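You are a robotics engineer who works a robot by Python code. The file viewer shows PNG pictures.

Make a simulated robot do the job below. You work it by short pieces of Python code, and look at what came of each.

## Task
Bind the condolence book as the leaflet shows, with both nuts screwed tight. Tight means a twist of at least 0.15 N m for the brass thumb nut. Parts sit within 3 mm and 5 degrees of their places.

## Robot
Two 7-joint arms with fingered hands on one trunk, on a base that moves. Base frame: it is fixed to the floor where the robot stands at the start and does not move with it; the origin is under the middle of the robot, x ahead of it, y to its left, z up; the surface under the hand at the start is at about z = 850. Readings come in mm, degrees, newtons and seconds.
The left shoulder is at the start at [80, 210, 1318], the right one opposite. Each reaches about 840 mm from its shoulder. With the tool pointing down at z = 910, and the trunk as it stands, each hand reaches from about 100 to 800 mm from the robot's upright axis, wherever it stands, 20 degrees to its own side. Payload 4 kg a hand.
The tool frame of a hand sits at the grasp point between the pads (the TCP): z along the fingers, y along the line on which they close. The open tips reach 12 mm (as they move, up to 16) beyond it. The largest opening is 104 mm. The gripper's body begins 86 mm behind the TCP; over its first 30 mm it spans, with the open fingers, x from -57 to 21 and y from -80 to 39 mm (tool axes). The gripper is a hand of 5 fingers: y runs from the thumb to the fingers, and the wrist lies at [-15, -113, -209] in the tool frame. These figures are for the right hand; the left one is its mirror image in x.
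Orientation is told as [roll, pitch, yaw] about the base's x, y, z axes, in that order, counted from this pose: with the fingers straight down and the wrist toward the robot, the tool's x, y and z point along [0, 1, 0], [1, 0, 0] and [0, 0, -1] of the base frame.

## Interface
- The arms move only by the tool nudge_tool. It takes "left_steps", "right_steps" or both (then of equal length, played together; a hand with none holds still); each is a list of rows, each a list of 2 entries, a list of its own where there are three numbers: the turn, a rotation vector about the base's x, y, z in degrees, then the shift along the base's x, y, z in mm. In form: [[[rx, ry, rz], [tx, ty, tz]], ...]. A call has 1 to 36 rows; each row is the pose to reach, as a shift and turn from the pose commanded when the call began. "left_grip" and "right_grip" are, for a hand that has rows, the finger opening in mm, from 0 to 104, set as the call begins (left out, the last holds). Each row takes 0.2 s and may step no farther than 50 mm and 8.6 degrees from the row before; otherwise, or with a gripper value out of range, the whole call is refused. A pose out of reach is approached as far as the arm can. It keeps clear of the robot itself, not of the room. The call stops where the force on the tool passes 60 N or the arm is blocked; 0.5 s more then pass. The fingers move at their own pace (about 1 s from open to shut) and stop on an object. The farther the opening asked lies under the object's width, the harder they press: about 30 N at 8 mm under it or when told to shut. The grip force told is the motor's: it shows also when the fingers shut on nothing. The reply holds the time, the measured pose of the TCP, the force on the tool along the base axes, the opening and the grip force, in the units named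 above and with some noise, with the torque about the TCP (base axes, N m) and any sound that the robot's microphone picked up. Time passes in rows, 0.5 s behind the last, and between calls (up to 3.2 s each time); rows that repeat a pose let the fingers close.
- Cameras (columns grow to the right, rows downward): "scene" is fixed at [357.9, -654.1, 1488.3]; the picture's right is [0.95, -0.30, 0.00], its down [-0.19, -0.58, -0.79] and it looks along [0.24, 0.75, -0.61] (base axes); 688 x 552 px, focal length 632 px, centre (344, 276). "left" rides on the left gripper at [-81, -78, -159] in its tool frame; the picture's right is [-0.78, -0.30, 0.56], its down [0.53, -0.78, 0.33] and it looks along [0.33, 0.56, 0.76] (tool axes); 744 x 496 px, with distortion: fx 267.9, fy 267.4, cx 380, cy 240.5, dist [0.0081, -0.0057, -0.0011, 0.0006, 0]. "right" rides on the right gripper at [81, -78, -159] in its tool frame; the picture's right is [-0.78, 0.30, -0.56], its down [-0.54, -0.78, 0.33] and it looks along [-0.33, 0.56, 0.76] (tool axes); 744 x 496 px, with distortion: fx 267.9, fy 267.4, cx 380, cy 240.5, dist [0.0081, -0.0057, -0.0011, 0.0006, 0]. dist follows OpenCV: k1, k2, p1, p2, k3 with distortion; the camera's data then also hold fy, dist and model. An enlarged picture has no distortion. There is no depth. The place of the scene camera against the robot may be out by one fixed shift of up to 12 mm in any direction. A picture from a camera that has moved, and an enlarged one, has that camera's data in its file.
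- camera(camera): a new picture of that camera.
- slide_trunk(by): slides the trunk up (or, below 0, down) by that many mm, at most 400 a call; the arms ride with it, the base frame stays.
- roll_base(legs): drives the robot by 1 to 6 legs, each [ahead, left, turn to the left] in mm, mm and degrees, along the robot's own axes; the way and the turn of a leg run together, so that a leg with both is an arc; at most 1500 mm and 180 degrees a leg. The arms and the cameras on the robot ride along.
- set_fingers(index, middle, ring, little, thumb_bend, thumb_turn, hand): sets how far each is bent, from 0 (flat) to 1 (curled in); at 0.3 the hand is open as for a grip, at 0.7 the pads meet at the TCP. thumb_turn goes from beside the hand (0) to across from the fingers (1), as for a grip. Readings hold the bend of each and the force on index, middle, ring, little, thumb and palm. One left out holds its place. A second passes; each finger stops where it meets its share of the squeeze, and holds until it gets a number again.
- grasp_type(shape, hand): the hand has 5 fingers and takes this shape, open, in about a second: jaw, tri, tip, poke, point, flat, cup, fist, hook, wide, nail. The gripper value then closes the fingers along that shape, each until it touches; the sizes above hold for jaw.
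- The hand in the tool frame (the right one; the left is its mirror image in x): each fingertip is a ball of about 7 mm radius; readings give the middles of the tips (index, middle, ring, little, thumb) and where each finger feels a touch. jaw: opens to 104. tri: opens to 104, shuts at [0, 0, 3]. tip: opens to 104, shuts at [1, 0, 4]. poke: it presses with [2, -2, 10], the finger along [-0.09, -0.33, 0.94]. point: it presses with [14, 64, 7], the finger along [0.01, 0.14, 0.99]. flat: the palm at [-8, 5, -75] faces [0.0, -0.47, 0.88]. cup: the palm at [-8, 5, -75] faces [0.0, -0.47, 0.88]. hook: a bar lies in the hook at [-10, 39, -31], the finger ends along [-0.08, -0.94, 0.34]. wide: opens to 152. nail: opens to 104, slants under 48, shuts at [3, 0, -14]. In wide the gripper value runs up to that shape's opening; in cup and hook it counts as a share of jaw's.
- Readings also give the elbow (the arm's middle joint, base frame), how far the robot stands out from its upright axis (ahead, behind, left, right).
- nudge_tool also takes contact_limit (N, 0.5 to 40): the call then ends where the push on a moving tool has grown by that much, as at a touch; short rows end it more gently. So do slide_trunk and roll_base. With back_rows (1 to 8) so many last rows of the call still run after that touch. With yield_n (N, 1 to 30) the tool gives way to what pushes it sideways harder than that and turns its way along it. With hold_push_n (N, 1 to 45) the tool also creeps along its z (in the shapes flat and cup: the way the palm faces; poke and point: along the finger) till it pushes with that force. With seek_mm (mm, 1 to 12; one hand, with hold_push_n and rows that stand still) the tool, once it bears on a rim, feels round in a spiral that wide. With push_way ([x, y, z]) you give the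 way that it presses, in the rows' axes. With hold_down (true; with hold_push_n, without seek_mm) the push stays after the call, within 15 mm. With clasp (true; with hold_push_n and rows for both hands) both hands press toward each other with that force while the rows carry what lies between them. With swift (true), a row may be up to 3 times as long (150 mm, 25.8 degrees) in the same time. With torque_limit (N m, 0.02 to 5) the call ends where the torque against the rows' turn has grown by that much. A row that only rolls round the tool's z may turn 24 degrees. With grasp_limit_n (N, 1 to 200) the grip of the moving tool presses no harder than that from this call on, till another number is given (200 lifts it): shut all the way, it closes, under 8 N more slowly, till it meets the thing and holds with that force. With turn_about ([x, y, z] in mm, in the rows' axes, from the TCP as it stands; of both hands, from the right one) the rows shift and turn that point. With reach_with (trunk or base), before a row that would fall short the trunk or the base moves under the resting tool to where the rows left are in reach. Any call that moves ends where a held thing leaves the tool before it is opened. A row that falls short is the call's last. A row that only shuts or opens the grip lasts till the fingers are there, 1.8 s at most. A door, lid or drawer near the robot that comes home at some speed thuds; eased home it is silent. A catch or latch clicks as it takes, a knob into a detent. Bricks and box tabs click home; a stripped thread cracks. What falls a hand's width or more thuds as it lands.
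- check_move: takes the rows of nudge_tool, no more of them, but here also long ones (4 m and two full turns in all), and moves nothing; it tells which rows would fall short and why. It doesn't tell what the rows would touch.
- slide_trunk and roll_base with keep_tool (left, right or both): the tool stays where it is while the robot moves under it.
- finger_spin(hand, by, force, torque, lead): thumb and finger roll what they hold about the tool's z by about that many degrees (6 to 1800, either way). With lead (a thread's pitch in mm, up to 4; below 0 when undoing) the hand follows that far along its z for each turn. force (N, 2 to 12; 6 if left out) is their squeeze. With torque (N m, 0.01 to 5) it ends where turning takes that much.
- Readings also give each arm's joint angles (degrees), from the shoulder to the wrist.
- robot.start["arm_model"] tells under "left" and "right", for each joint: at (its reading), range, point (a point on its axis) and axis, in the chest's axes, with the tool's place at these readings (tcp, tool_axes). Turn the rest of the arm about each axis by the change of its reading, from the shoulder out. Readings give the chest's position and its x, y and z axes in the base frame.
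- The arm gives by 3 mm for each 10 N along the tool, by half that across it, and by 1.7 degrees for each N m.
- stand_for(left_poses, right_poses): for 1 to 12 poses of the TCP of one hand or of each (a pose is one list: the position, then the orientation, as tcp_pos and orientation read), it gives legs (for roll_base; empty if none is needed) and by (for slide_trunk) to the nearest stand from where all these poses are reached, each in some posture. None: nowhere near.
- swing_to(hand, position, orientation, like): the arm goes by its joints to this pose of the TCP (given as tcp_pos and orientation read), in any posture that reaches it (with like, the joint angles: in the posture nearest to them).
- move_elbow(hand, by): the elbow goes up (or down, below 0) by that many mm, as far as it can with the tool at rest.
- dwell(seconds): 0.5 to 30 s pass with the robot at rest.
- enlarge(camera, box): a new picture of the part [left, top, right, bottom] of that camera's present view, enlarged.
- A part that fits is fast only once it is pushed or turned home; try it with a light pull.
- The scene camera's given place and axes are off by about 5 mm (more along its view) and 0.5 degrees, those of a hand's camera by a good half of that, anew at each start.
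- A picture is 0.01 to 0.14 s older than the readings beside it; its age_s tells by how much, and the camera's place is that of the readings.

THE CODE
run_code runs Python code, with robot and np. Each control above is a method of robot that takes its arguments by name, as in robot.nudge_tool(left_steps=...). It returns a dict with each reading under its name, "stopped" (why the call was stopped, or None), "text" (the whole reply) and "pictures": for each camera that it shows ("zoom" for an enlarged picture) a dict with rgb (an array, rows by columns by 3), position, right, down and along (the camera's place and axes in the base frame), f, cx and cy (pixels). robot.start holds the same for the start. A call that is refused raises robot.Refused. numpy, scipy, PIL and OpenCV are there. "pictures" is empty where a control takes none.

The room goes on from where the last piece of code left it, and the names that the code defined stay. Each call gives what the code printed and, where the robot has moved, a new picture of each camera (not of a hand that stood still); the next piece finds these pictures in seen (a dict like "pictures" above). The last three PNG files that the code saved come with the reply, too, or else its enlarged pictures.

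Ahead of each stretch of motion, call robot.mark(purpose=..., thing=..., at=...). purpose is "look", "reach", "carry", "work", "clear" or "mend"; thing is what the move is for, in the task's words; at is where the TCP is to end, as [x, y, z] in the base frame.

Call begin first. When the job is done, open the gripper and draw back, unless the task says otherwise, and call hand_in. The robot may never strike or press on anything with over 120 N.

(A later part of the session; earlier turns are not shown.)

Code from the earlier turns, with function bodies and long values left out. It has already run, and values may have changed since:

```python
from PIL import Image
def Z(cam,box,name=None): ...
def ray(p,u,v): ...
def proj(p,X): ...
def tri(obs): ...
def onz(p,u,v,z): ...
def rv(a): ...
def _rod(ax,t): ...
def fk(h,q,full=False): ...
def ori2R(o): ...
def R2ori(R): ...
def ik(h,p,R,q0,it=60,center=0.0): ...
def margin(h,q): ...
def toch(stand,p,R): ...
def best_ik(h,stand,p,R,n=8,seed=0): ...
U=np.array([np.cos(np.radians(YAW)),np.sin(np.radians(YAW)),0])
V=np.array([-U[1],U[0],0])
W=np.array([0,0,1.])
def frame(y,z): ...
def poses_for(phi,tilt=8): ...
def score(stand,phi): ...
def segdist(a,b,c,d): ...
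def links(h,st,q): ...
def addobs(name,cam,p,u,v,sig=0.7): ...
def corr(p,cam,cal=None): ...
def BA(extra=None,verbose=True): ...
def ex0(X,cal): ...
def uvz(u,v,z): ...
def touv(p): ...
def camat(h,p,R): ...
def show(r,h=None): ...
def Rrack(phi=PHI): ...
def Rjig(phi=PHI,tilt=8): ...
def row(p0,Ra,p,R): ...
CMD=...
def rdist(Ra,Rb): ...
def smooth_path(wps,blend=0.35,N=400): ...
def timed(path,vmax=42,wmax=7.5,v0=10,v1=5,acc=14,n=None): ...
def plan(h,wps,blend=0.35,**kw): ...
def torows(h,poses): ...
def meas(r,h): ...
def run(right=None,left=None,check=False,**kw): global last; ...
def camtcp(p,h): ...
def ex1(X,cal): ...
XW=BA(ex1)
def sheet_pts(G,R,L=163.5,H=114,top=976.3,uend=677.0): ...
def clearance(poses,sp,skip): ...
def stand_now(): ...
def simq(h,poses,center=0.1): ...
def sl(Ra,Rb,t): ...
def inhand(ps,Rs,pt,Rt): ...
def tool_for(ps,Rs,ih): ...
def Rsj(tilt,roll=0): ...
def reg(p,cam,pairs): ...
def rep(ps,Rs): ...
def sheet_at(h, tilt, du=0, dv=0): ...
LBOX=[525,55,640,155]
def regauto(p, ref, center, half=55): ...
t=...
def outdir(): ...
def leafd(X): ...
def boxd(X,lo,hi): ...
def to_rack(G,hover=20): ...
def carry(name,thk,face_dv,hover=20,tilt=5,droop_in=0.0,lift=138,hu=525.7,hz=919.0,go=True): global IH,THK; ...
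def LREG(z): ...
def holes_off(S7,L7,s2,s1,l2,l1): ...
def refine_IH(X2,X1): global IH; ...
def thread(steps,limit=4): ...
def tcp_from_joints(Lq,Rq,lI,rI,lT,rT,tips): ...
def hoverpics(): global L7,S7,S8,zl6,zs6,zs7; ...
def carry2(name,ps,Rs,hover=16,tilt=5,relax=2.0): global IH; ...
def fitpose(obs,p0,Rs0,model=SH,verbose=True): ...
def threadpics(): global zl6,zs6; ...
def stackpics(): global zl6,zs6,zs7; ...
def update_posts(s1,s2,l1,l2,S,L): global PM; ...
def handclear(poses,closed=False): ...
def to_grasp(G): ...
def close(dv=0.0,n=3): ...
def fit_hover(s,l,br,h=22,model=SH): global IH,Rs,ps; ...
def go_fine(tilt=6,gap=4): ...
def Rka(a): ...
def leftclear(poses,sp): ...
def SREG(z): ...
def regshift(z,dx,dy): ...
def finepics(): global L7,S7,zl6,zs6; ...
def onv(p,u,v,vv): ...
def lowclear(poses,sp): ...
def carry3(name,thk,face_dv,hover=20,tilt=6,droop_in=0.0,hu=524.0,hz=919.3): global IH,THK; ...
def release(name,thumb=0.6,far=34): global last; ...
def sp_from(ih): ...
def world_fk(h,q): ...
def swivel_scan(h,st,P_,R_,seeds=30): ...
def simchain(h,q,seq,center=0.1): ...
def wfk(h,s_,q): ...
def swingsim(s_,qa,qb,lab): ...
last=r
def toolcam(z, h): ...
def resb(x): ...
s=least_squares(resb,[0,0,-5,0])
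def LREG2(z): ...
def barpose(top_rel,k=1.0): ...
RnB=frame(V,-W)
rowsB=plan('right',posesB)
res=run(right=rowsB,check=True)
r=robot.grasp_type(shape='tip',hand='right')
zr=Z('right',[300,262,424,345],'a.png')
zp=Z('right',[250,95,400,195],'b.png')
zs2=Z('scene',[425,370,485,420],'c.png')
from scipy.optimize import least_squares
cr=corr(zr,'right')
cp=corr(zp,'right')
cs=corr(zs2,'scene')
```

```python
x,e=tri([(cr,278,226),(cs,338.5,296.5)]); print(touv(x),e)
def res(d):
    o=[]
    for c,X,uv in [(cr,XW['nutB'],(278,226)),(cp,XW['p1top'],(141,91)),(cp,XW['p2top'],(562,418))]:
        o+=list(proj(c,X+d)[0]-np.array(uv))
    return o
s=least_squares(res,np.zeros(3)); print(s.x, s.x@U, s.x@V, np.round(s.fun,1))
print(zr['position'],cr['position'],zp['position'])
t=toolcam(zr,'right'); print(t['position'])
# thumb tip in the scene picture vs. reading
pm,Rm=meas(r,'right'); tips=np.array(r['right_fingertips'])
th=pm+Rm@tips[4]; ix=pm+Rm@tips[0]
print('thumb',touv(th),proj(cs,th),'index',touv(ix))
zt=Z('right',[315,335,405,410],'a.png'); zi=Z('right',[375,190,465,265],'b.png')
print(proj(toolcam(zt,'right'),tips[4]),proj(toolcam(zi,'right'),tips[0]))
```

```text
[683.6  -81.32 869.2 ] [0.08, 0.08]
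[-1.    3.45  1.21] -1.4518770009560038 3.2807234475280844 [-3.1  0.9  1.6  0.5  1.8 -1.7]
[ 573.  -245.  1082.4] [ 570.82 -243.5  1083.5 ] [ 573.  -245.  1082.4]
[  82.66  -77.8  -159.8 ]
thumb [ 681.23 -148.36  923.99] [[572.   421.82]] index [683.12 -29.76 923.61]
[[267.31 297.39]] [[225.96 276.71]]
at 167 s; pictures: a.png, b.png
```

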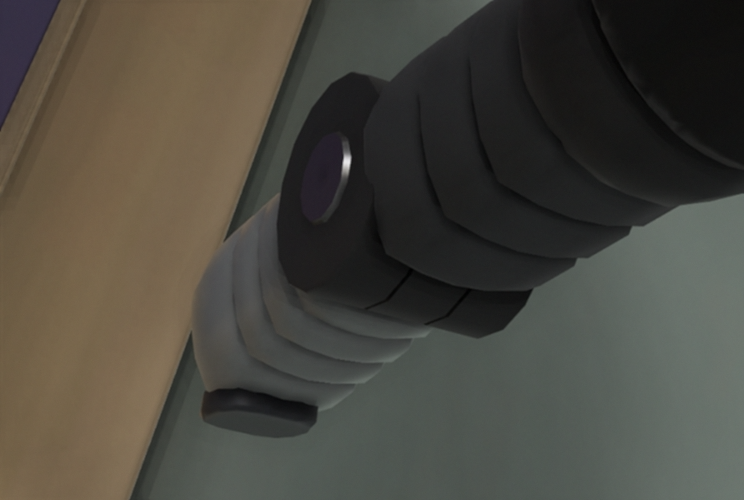

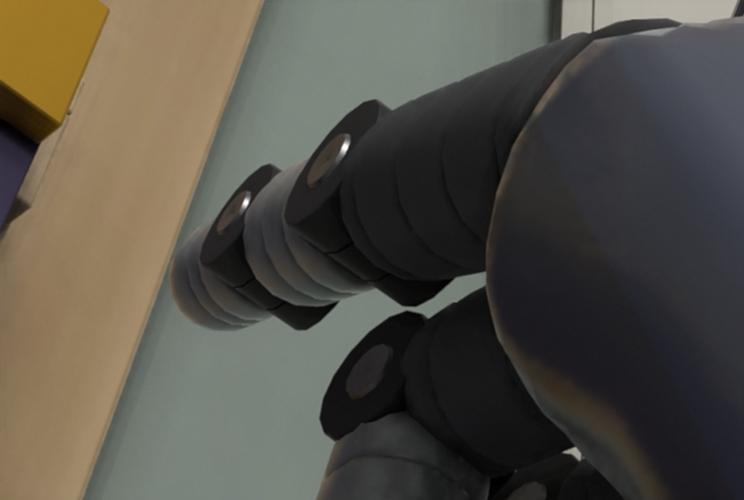

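```python
rows=plan('right',[(uvz(682.2,-83.5,905),RnB),(uvz(682.2,-83,882),RnB)])
print(len(rows))
r=run(right=rows,right_grip=46)
show(r,'right')
zr=Z('right',[310,255,434,338],'a.png'); zs2=Z('scene',[425,365,495,421],'c.png')
```

```text
3
right uvz [682.5 -83.  881.9] err [ 0.3 -0.  -0.1] [ 0.09 -0.11  0.1 ] F [0.0, -0.3, -0.9] T [0.02, -0.01, -0.01] w 53.5 g 6.6 [0.0, 0.0, 0.0, 0.0, 0.1, 0.0]
   q [0.4, 43.0, 29.0, 47.9, 17.8, -88.8, -93.3] elbow [366.0, -233.9, 1089.2]
stopped None t 170.0 {"right joints allow a turn about the tool's z of": [190.0, -30.0]}
stopped : None
time : 170.0
right_tcp_pos : [665.2, -173.7, 881.9]
right_orientation : [-0.1, -0.1, 82.4]
right_contact_force : [0.0, -0.3, -0.9]
right_torque : [0.02, -0.01, -0.01]
right_width : 53.5
right_grip_force : 6.6
right_finger forces : [0.0, 0.0, 0.0, 0.0, 0.1, 0.0]
right_fingertips : [[-0.2, 30.5, 4.3], [-9.0, -4.0, -47.0], [-25.1, -6.7, -54.2], [-35.8, -7.7, -61.8], [-0.5, -35.9, 3.4]]
right_joint angles : [0.4, 43.0, 29.0, 47.9, 17.8, -88.8, -93.3]
right_elbow : [366.0, -233.9, 1089.2]
robot x, y, heading : [56.5, -94.0, 12.2]
chest position : [61.6, -92.2, 1318.6]
right joints allow a turn about the tool's z of : [190.0, -30.0]
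at 170 s; pictures: scene, right, a.png, c.png
```

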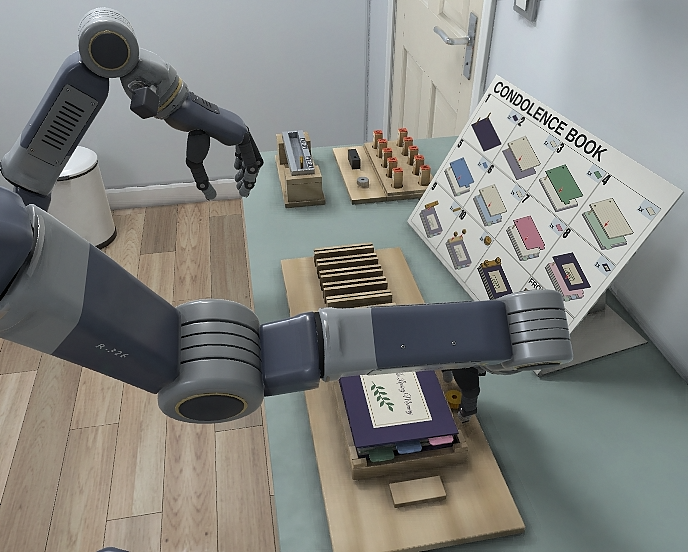

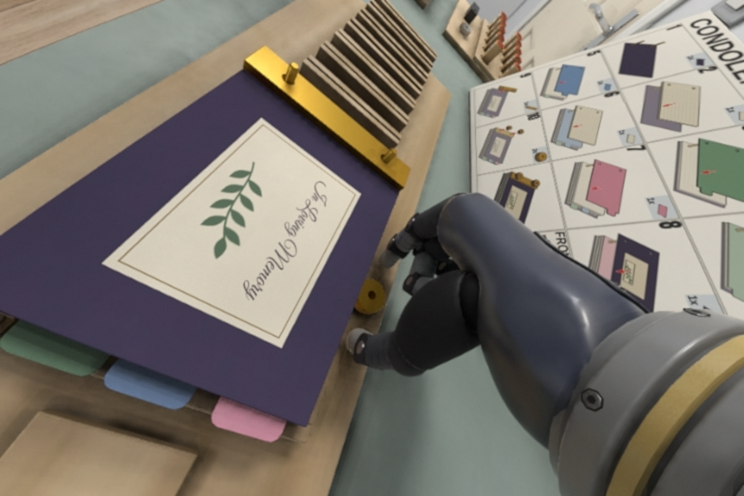

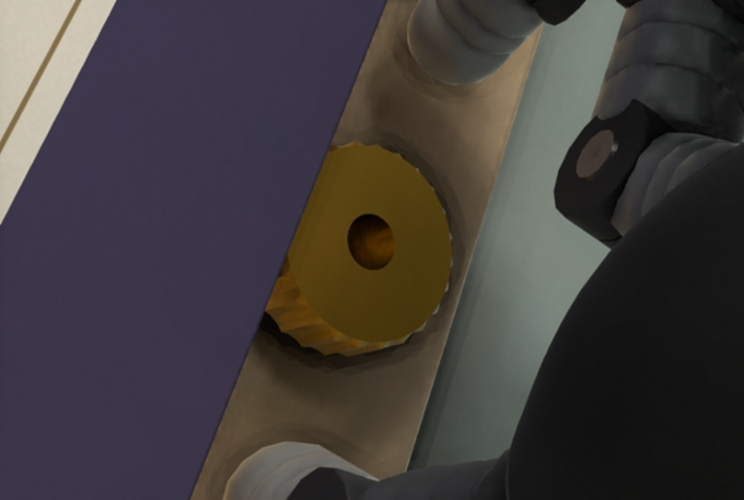

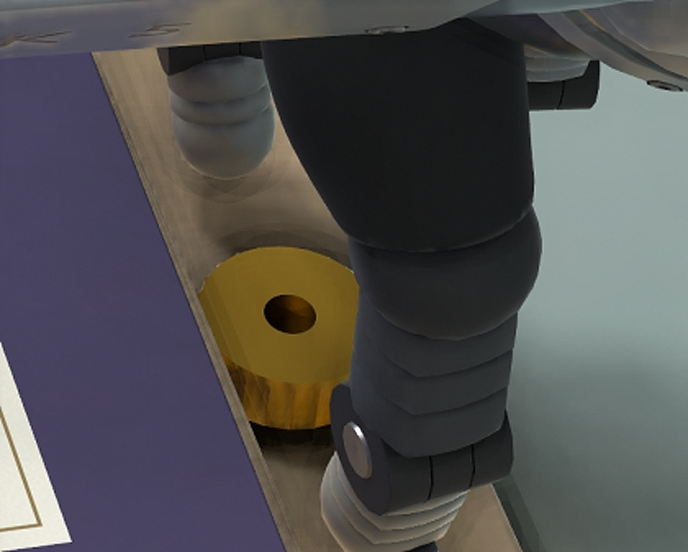

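```python
zr2=Z('right',[325,228,449,311],'a.png')
cr=corr(zr,'right'); cs=corr(zs2,'scene'); cr2=corr(zr2,'right')
x,e=tri([(cr,371,242),(cs,290,314)]); print('nut',touv(x),e)
rr=robot.camera(camera='right'); 
print({k:v for k,v in rr.items() if k.startswith('right_') and ('tip' in k or 'tcp' in k or 'width' in k or 'orient' in k)})
pm,Rm=meas(r,'right')
t=toolcam(zr,'right')
for zt_ in [6,8,10,12]:
    print(zt_, onz(t,371,242,zt_))
tips=np.array(r['right_fingertips'])
print('index pred in r2',proj(toolcam(zr2,'right'),tips[0]),'scene',proj(cs,pm+Rm@tips[0]))
```

```text
nut [683.08 -82.69 871.02] [0.26, 0.26]
{}
6 [ 0.25 -1.61  6.  ]
8 [-0.74 -0.69  8.  ]
10 [-1.74  0.23 10.  ]
12 [-2.73  1.15 12.  ]
index pred in r2 [[367.29 187.75]] scene [[224.04 113.65]]
at 170 s; pictures: a.png
```

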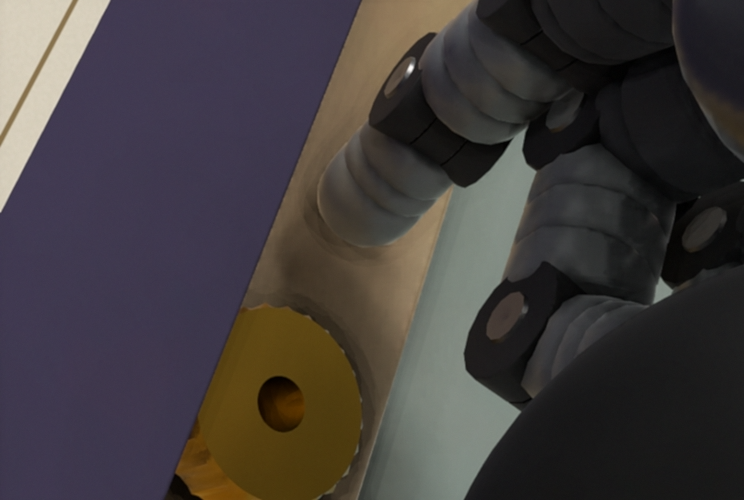

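```python
x2,e=tri([(cr2,367,198),(cs,223,128)]); print('index',touv(x2),e, 'rel',touv(x2)-touv(x))
# nut diameter check from scene picture
a=onz(cs,196,314,x[2]); print(np.linalg.norm(a-x))
a=onz(cs,280,247,x[2]); b=onz(cs,300,383,x[2]); print(np.linalg.norm(a-b))
# thickness: bottom front edge
from scipy.optimize import brentq
print([ (h,proj(cs,b-np.array([0,0,h]))[0].round(0)) for h in (8,10,12,14)])
```

```text
index [682.89 -52.53 875.14] [0.21, 0.21] rel [-0.19 30.17  4.12]
12.72780431572011
23.774765620373962
[(8, array([293., 423.])), (10, array([292., 433.])), (12, array([290., 443.])), (14, array([288., 453.]))]
at 170 s; pictures: none, as the robot has not moved
```

```python
p,R=CMD['right']
rows=[(p-np.array([0,0,d]),R) for d in (3.5,6,7.5,8.5)]
r=run(right=rows,contact_limit=1.5)
show(r,'right')
zr=Z('right',[310,240,434,323],'a.png'); zs2=Z('scene',[425,365,495,421],'c.png')
```

```text
right uvz [683.8 -83.6 875.5] err [ 1.6 -0.6  2. ] [ 0.09 -0.11  0.1 ] F [-0.3, 0.8, -0.6] T [-0.02, -0.04, 0.01] w 45.3 g 0.0 [0.0, 0.0, 0.1, 0.0, 0.0, 0.0]
   q [0.7, 43.0, 28.9, 46.7, 17.9, -87.8, -93.8] elbow [365.1, -230.8, 1089.3]
stopped stopped in row 4 (right hand): the force on the tool changed by as much as was asked; the commanded pose now lies on the row's line, as far along as the tool got t 171.5 {"right joints allow a turn about the tool's z of": [190.0, -30.0], 'stopped in row 4 (right hand)': "the force on the tool changed by as much as was asked; the commanded pose now lies on the row's line, as far along as the tool got"}
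stopped : stopped in row 4 (right hand): the force on the tool changed by as much as was asked; the commanded pose now lies on the row's line, as far along as the tool got
time : 171.5
right_tcp_pos : [666.4, -174.5, 875.5]
right_orientation : [-0.1, -0.1, 82.4]
right_contact_force : [-0.3, 0.8, -0.6]
right_torque : [-0.02, -0.04, 0.01]
right_width : 45.3
right_grip_force : 0.0
right_finger forces : [0.0, 0.0, 0.1, 0.0, 0.0, 0.0]
right_fingertips : [[-0.1, 29.7, 4.1], [-9.0, -4.0, -47.0], [-25.1, -6.7, -54.2], [-35.8, -7.7, -61.8], [0.0, -31.0, 3.0]]
right_joint angles : [0.7, 43.0, 28.9, 46.7, 17.9, -87.8, -93.8]
right_elbow : [365.1, -230.8, 1089.3]
robot x, y, heading : [56.5, -94.0, 12.2]
chest position : [61.2, -92.2, 1319.5]
right joints allow a turn about the tool's z of : [190.0, -30.0]
stopped in row 4 (right hand) : the force on the tool changed by as much as was asked; the commanded pose now lies on the row's line, as far along as the tool got
at 171 s; pictures: scene, right, a.png, c.png
```

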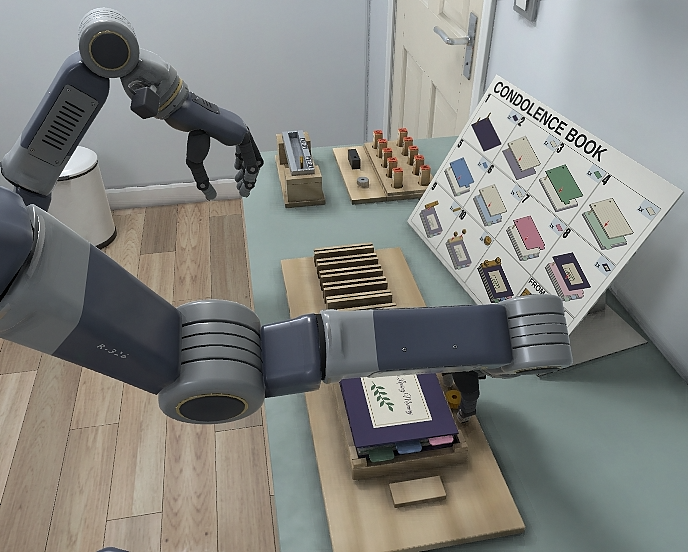

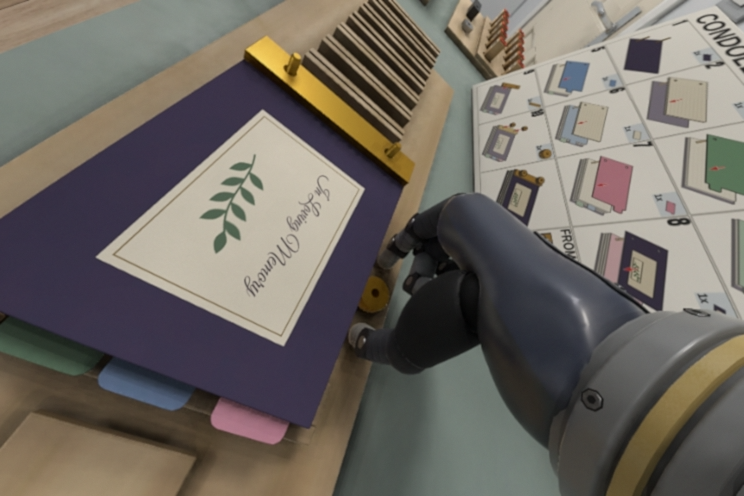

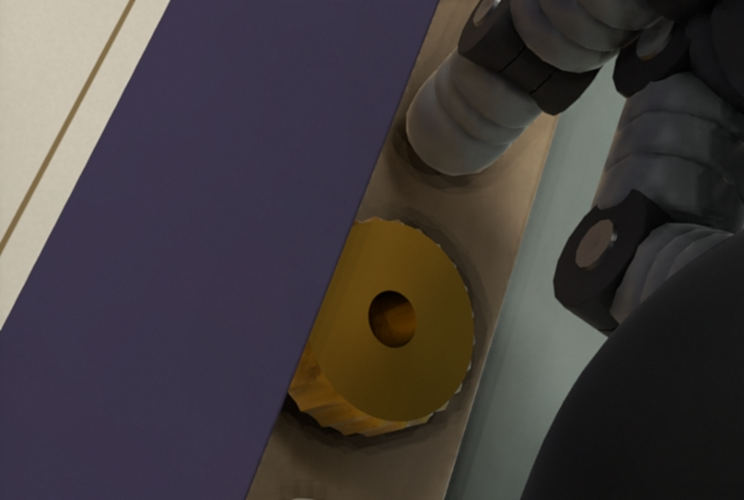

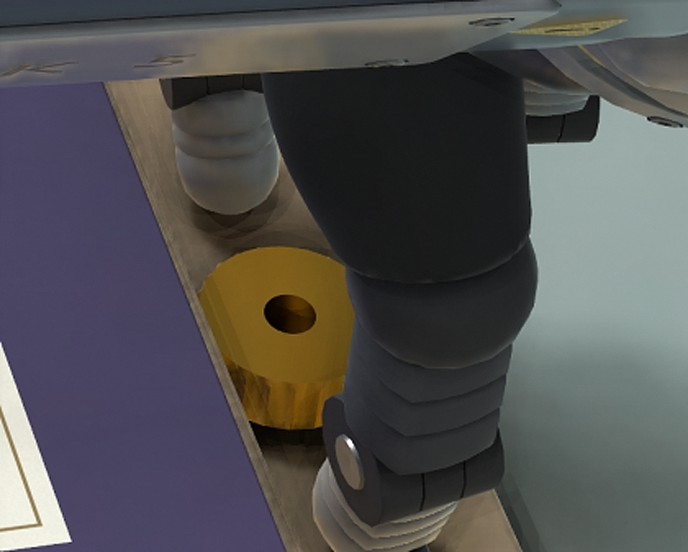

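```python
t=toolcam(zr,'right'); print([onz(t,392,319,z_).round(1) for z_ in (0,1,2,3,4)])
p,R=CMD['right']
r=run(right=[(p,R)]*2,right_grip=0,grasp_limit_n=8)
show(r,'right')
zr=Z('right',[310,240,434,323],'a.png'); zs2=Z('scene',[425,365,495,421],'c.png')
```

```text
[array([ 1.2, -1.5,  0. ]), array([ 0.7, -1.1,  1. ]), array([ 0.2, -0.6,  2. ]), array([-0.3, -0.1,  3. ]), array([-0.9,  0.4,  4. ])]
right uvz [683.6 -83.3 875.9] err [-0.2  0.4  0.4] [ 0.1  -0.01 -0.  ] F [-0.3, 0.4, -0.3] T [0.01, -0.02, 0.0] w 18.9 g 8.0 [2.8, 0.0, 0.1, 0.1, 2.3, 0.1]
   q [0.7, 43.0, 28.9, 46.8, 17.9, -87.8, -93.8] elbow [365.1, -230.8, 1089.3]
stopped None t 172.8 {'left_mean force': [0.01, 0.18, -0.22], 'right_mean force': [0.13, 0.22, 0.46], 'right_touch': [[0.8, 11.9, 6.2], None, None, None, [1.2, -12.9, 2.4]], "right joints allow a turn about the tool's z of": [190.0, -30.0]}
stopped : None
time : 172.8
right_tcp_pos : [666.3, -174.1, 875.9]
right_orientation : [-0.1, -0.2, 82.4]
right_contact_force : [-0.3, 0.4, -0.3]
right_torque : [0.01, -0.02, 0.0]
right_width : 18.9
right_grip_force : 8.0
right_finger forces : [2.8, 0.0, 0.1, 0.1, 2.3, 0.1]
right_fingertips : [[0.1, 17.3, 3.8], [-9.0, -4.0, -47.0], [-25.1, -7.0, -55.7], [-35.8, -7.7, -61.8], [0.5, -18.6, 2.8]]
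right_joint angles : [0.7, 43.0, 28.9, 46.8, 17.9, -87.8, -93.8]
right_elbow : [365.1, -230.8, 1089.3]
robot x, y, heading : [56.5, -94.0, 12.2]
chest position : [60.9, -92.0, 1319.5]
left_mean force : [0.01, 0.18, -0.22]
right_mean force : [0.13, 0.22, 0.46]
right_touch : [[0.8, 11.9, 6.2], None, None, None, [1.2, -12.9, 2.4]]
right joints allow a turn about the tool's z of : [190.0, -30.0]
at 173 s; pictures: scene, right, a.png, c.png
```

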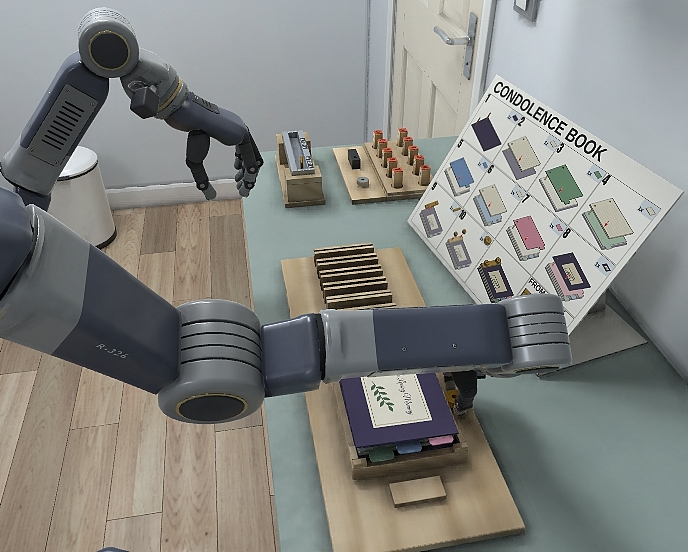

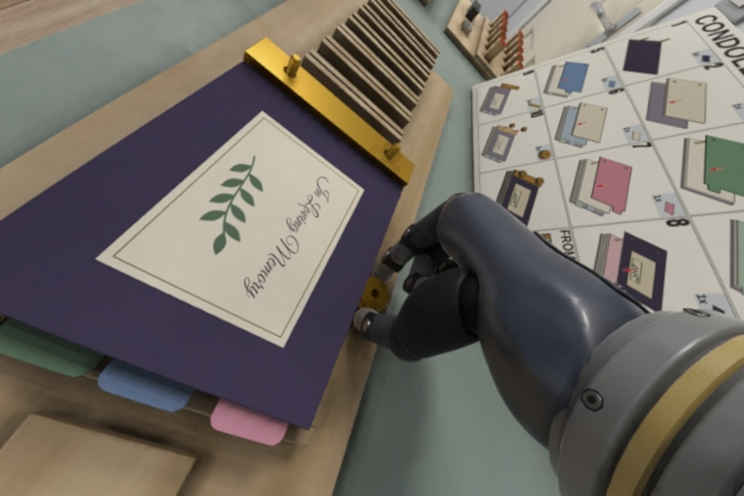

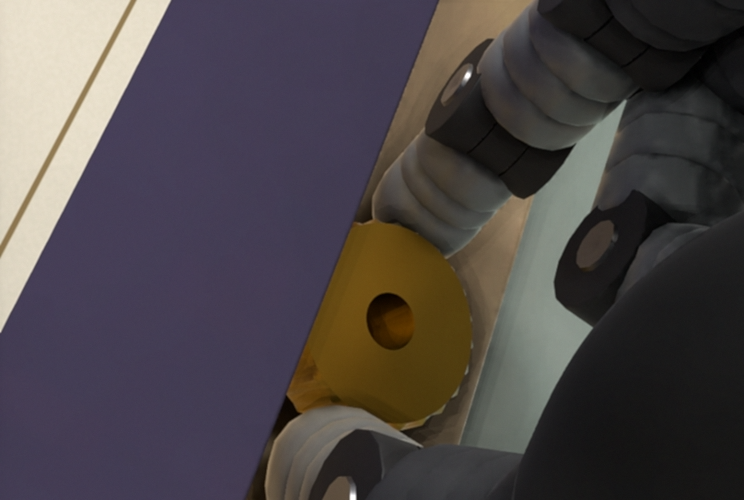

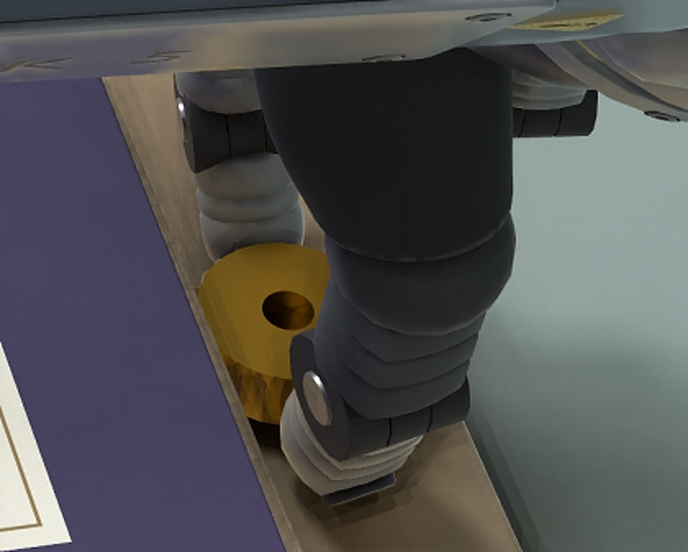

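```python
p,R=CMD['right']
tgt=uvz(636.5,-7.5,947)
robot.mark(purpose='carry',thing='brass thumb nut',at=list(map(float,uvz(636.5,-7.5,938))))
rows=[(p+np.array([0,0,d]),R) for d in (6,15,28)]
CMDsave=CMD['right']; CMD['right']=rows[-1]
rows+=plan('right',[(uvz(683,-80,950),RnB),(uvz(642,-16,956),RnB),(tgt,RnB)],v0=15)
CMD['right']=CMDsave
for p_,R_ in rows: print(touv(p_).round(0))
res=run(right=rows,check=True)
```

```text
[684. -84. 882.]
[684. -84. 890.]
[684. -84. 904.]
[683. -82. 925.]
[675. -68. 951.]
[655. -36. 954.]
[642. -16. 953.]
[637.  -7. 947.]
8 rows every row is in reach
right fingertips at the last pose, as now bent (base frame): [[631.0, -75.0, 944.0], [637.0, -97.0, 995.0], [652.0, -102.0, 1004.0], [663.0, -105.0, 1010.0], [626.0, -111.0, 945.0]]
at 173 s; pictures: scene
```

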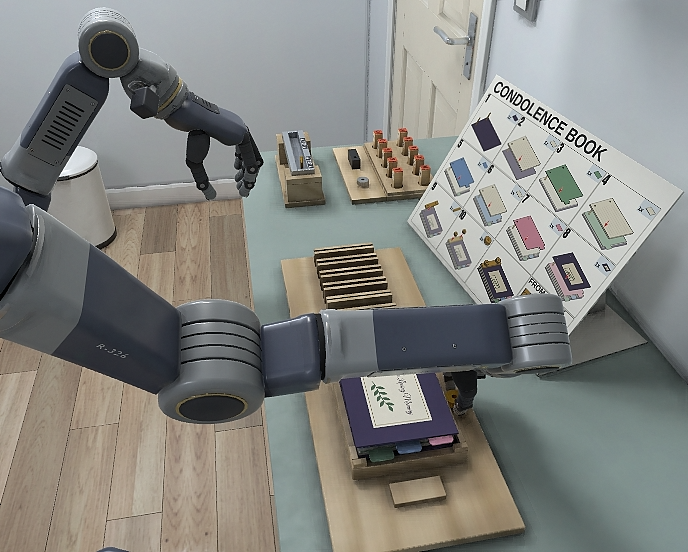

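```python
r=run(right=rows)
show(r,'right')
zr=Z('right',[310,240,434,323],'a.png'); zl=Z('left',[520,45,600,98],'b.png'); zs2=Z('scene',[365,295,445,359],'c.png')
```

```text
right uvz [634.6  -7.5 947.7] err [-1.9 -0.   0.7] [-0.24  0.44  0.1 ] F [0.6, 0.1, -0.1] T [0.0, 0.01, 0.0] w 17.5 g 7.4 [7.4, 0.1, 0.0, 0.0, 7.5, 0.0]
   q [-12.8, 39.6, 26.8, 66.3, 19.5, -95.6, -76.6] elbow [343.0, -198.0, 1077.3]
stopped None t 174.8 {'right_touch': [[-0.5, 11.9, 4.1], None, None, None, [1.7, -11.8, 3.0]], "right joints allow a turn about the tool's z of": [200.0, -70.0]}
stopped : None
time : 174.8
right_tcp_pos : [627.9, -92.5, 947.7]
right_orientation : [0.4, 0.3, 82.4]
right_contact_force : [0.6, 0.1, -0.1]
right_torque : [0.0, 0.01, 0.0]
right_width : 17.5
right_grip_force : 7.4
right_finger forces : [7.4, 0.1, 0.0, 0.0, 7.5, 0.0]
right_fingertips : [[0.1, 17.3, 3.8], [-9.5, -2.3, -59.1], [-25.0, -4.1, -65.9], [-37.2, -5.0, -70.3], [0.0, -17.4, 3.2]]
right_joint angles : [-12.8, 39.6, 26.8, 66.3, 19.5, -95.6, -76.6]
right_elbow : [343.0, -198.0, 1077.3]
robot x, y, heading : [56.5, -94.0, 12.2]
chest position : [61.0, -91.9, 1319.5]
right_touch : [[-0.5, 11.9, 4.1], None, None, None, [1.7, -11.8, 3.0]]
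right joints allow a turn about the tool's z of : [200.0, -70.0]
at 175 s; pictures: scene, right, a.png, b.png, c.png
```

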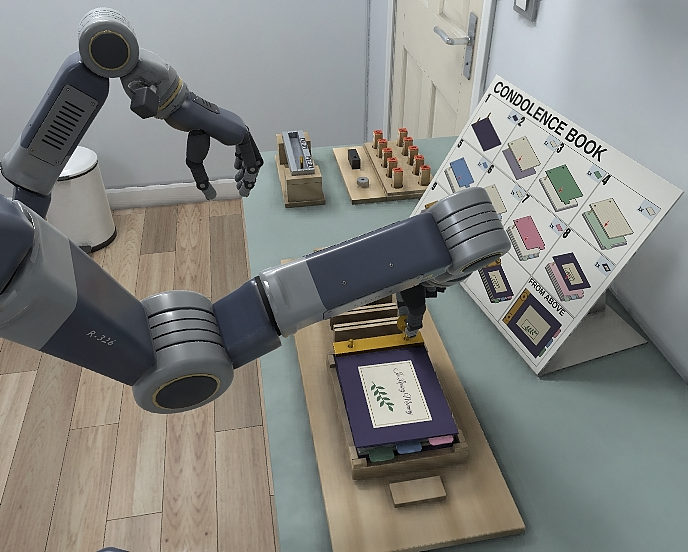

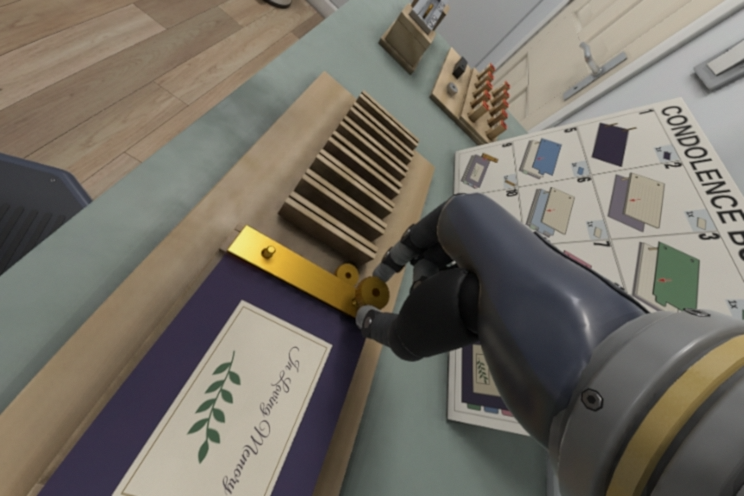

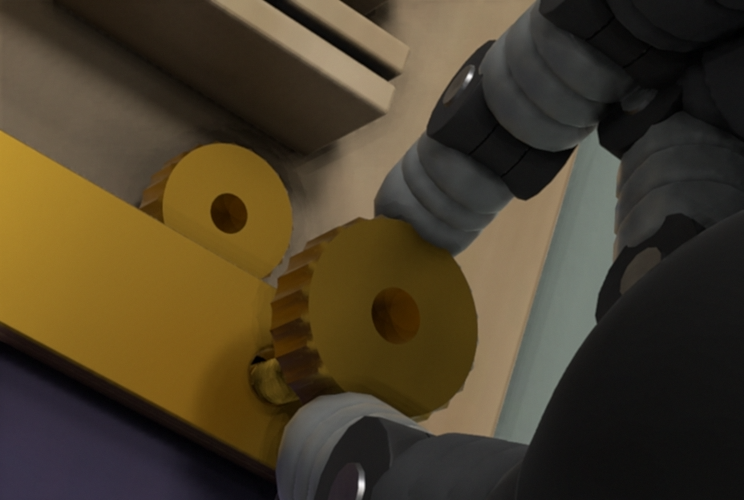

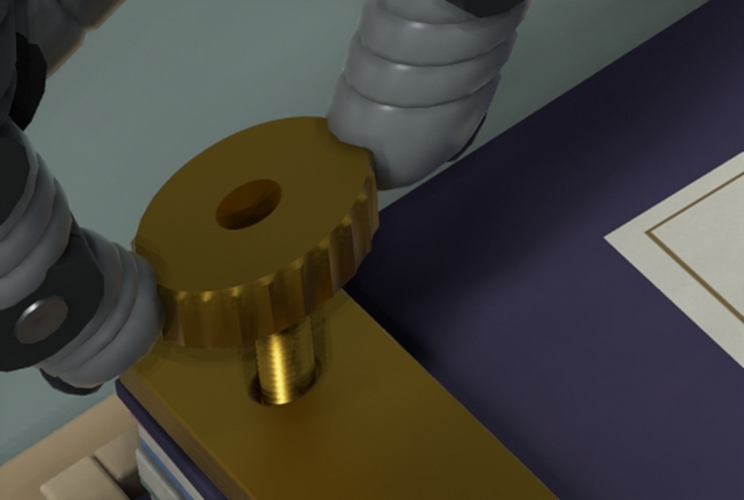

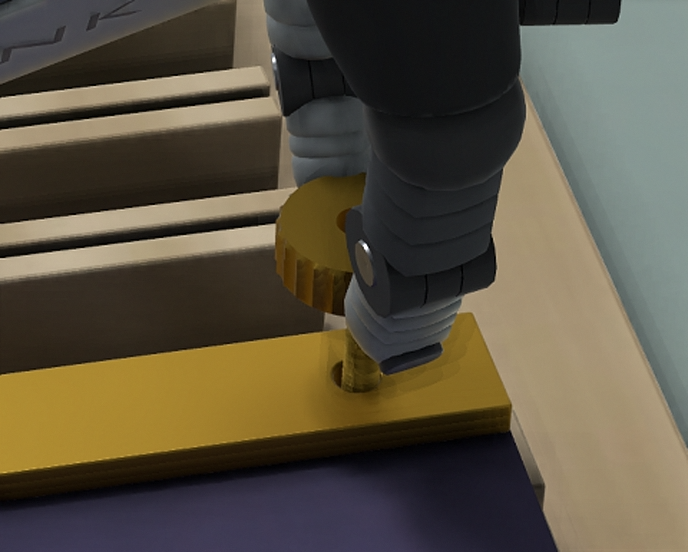

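```python
import cv2
cl=corr(zl,'left'); cr=corr(zr,'right'); cs=corr(zs2,'scene')
Lp=[(134,243),(160,184),(200,147),(250,124),(300,117),(360,205),(330,240),(290,269),(240,287),(190,290)]
Rp=[(309,290),(320,255),(345,229),(440,250),(470,290),(478,335),(465,380),(330,362),(312,325)]
def ray(c,u,v):
    d=np.array(c['along'])+np.array(c['right'])*(u-c['cx'])/c['f']+np.array(c['down'])*(v-c['cy'])/c['f']
    return np.array(c['position'],float),d/np.linalg.norm(d)
def nutfit(c,pts,hole,c0,rad=12.1,freeR=False):
    def res(x):
        n=W+x[3]*U+x[4]*V; n=n/np.linalg.norm(n); o=[]
        for (u,v) in pts:
            P,d=ray(c,u,v); X=P+d*((x[:3]-P)@n)/(d@n); o.append(np.linalg.norm(X-x[:3])-rad)
        P,d=ray(c,*hole); X=P+d*((x[:3]-P)@n)/(d@n); o+=list(2*(X-x[:3]))
        return o
    s=least_squares(res,np.r_[c0,0,0]); 
    return s.x,np.round(s.fun,2)
for nm,c,pts,h in [('L',cl,Lp,(248,204)),('R',cr,Rp,(396,315))]:
    x,f=nutfit(c,pts,h,uvz(635,-8,943)); print(nm,touv(x[:3]),np.degrees(x[3:]),f)
x,e=tri([(cl,248,204),(cr,396,315)]); print(touv(x),e)
print('post base L',touv(onz(cl,287,388,914.3)),'S',touv(onz(cs,360,380,914.3)))
print('pred p2top L',proj(cl,XW['p2top']),'R',proj(cr,XW['p2top']),'S',proj(cs,XW['p2top']))
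Image.fromarray(cv2.resize(zl['rgb'][80:420,90:430],None,fx=2.5,fy=2.5,interpolation=cv2.INTER_CUBIC)).save('a.png')
Image.fromarray(cv2.resize(zr['rgb'][180:460,230:510],None,fx=3,fy=3,interpolation=cv2.INTER_CUBIC)).save('b.png')
```

```text
L [637.37  -9.09 942.27] [-4.44 -2.11] [ 0.03 -0.29  0.05  0.06 -0.04  0.17 -0.02  0.11 -0.02 -0.07  0.18  0.11  0.02]
R [636.53  -5.18 939.97] [-5.02  7.13] [ 0.04  0.    0.15 -0.08  0.21 -0.05 -0.16 -0.18  0.04  0.06 -0.17  0.03]
[633.96  -7.75 945.44] [0.13, 0.13]
post base L [634.64 -10.04 914.3 ] S [635.02  -9.87 914.3 ]
pred p2top L [[280.73 306.62]] R [[319.87 370.25]] S [[371.96 327.16]]
at 175 s; pictures: a.png, b.png
```

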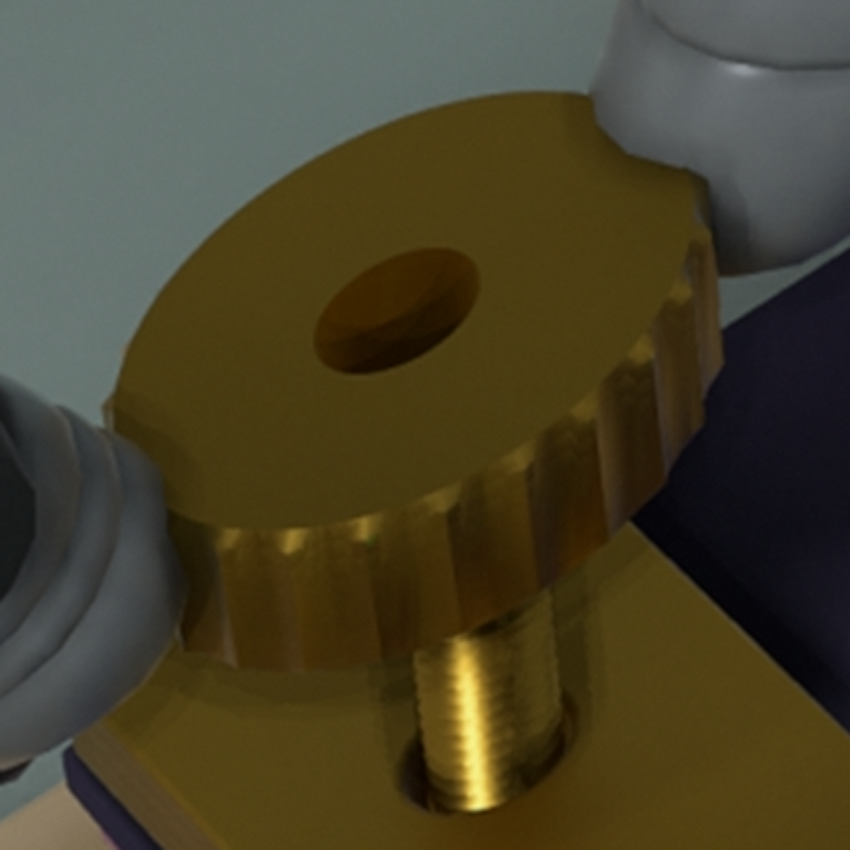

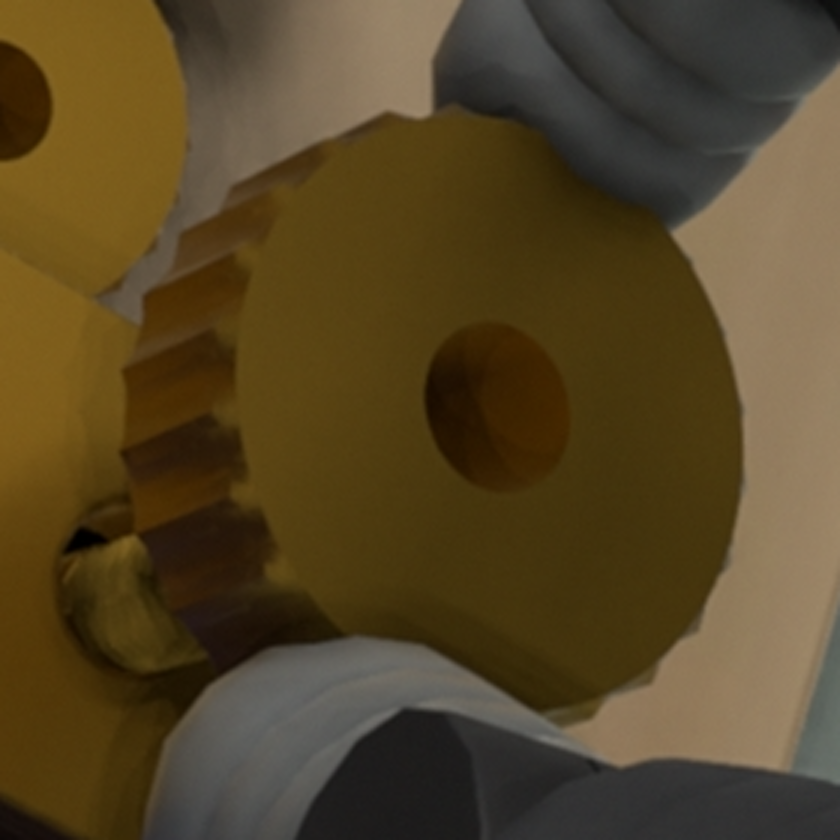

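```python
zs3=Z('scene',[390,305,430,350],'c.png'); cs3=corr(zs3,'scene')
zl2=Z('left',[535,55,580,95],'b.png'); cl2=corr(zl2,'left')
for c in (cl2,cs3,cr):
    P=np.array(c['position']); print(touv(P), (XW['p2top']-P)@U,(XW['p2top']-P)@V,(XW['p2top']-P)@W, c['rgb'].shape if 'rgb' in c else None)
```

```text
[ 353.55  102.75 1212.51] 282.3546108660992 -113.54251697747772 -286.41778707076185 (500, 744, 3)
[ 439.75 -607.37 1498.37] 196.14920157654092 596.5803062395228 -572.2697615578087 (552, 688, 3)
[ 552.98  -84.06 1106.51] 82.9244198084507 73.27263970450117 -180.41270251495064 (500, 744, 3)
at 175 s; pictures: c.png, b.png
```

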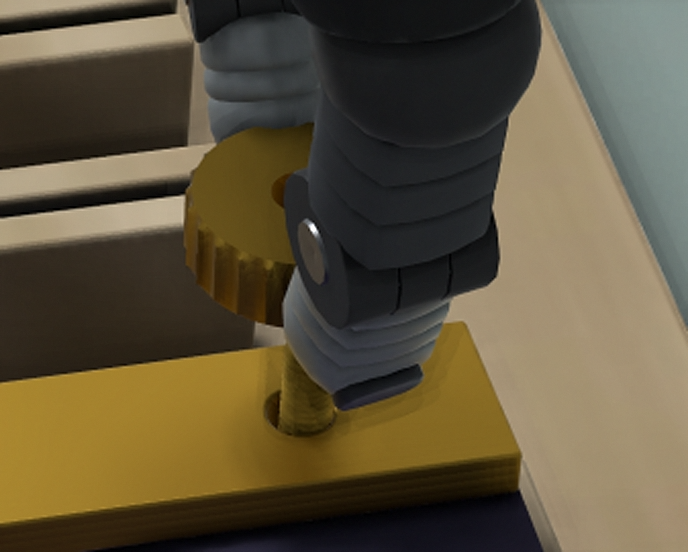

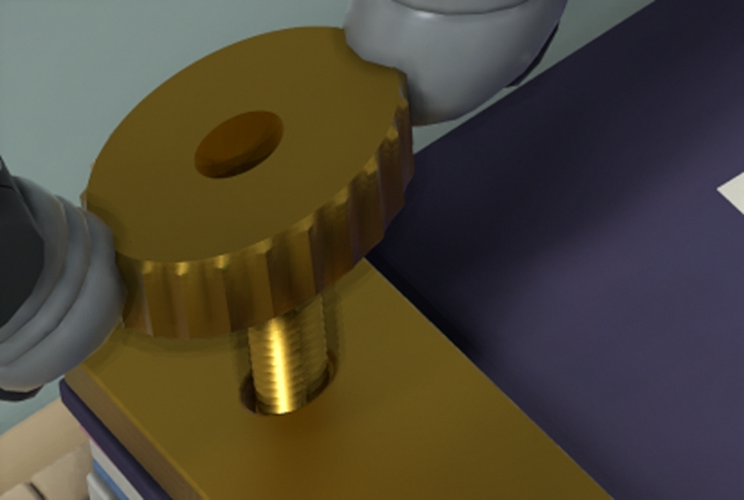

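```python
def axisoff(c,post_uv,nut_uv,zpost,znut):
    a=onz(c,*post_uv,zpost); b=onz(c,*nut_uv,znut)
    P=np.array(c['position']); d=a-P; d[2]=0; d/=np.linalg.norm(d); n=np.cross(W,d)
    return n,(b-a)@n,a,b
n1,o1,a,b=axisoff(cl2,(289,355),(239,145),919,944.5); print(n1@U,n1@V,o1,touv(a),touv(b))
n2,o2,a,b=axisoff(cs3,(306.5,400),(272+31,190),917,944.5); print(n2@U,n2@V,o2,touv(a),touv(b))
n2b,o2b,a,b=axisoff(cs3,(306.5,400),(184+118,225),917,940); print(o2b)
A=np.array([[n1@U,n1@V],[n2@U,n2@V]]); print('nut - post (u,v)',np.linalg.solve(A,[o1,o2]))
# right camera: post base seen at crop (115,610)/3 + (230,180)
print('R post base',touv(onz(cr,276,383,914.3)),'nut',touv(onz(cr,396,315,944.5)))
print('L post base',touv(onz(cl2,292,390,914.3)),'nut',touv(onz(cl2,239,145,944.5)))
print(touv(CMD['right'][0]))
```

```text
0.3730189587389747 0.9278237205532585 2.082682438700719 [634.26 -10.1  919.  ] [634.9   -8.12 944.5 ]
-0.9505579853818589 0.3105471243254101 2.3136711423119567 [634.96  -9.84 917.  ] [633.75  -6.09 944.5 ]
2.102371072850555
nut - post (u,v) [-1.5   2.85]
R post base [635.92 -10.65 914.3 ] nut [634.31  -7.4  944.5 ]
L post base [634.65 -10.21 914.3 ] nut [634.9   -8.12 944.5 ]
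[636.5  -7.5 947. ]
at 175 s; pictures: none, as the robot has not moved
```

```python
p,R=CMD['right']
q=p+1.1*U-2.9*V
rows=[(p+0.7*(q-p)-3*W,R),(q-6*W,R),(q-8*W,R),(q-10*W,R),(q-11.5*W,R),(q-13*W,R)]
r=run(right=rows,contact_limit=2)
print(r['text'][-600:])
zr=Z('right',[310,240,434,323],'a.png'); zl2=Z('left',[535,55,580,95],'b.png'); zs3=Z('scene',[390,305,430,350],'c.png')
```

```text
right uvz [636.7  -9.9 935.5] err [-0.9  0.5  1.5] [-0.24  0.44  0.1 ] F [1.2, 0.8, 0.1] T [0.02, 0.0, -0.03] w 17.5 g 8.7 [8.1, 0.0, 0.0, 0.1, 7.1, 0.0]
   q [-12.2, 38.9, 27.0, 64.9, 19.8, -94.1, -78.0] elbow [337.3, -201.5, 1074.2]
stopped None t 176.4 {'right_touch': [[0.9, 11.3, 4.3], None, None, None, [0.2, -12.1, 4.0]], "right joints allow a turn about the tool's z of": [200.0, -70.0]}
t_fingertips: [[0.1, 17.3, 3.8], [-9.5, -2.3, -59.1], [-25.0, -4.1, -65.9], [-37.2, -5.0, -70.3], [0.0, -17.4, 3.2]]
right_touch: [[0.9, 11.3, 4.3], -, -, -, [0.2, -12.1, 4.0]]
right_joint angles: [-12.2, 38.9, 27.0, 64.9, 19.8, -94.1, -78.0]
right_elbow: [337.3, -201.5, 1074.2]
right joints allow a turn about the tool's z of: [200.0, -70.0]
trunk travel left (down, up): [-694.0, 146.0]
robot x, y, heading: [56.5, -94.0, 12.2]
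stands out: [625.0, 270.0, 277.0, 287.0]
chest position: [61.8, -92.3, 1318.5]
chest axes: [[0.9779, 0.2091, -0.0025], [-0.2091, 0.9779, -0.0002], [0.0024, 0.0007, 1.0]]
at 176 s; pictures: scene, right, a.png, b.png, c.png
```

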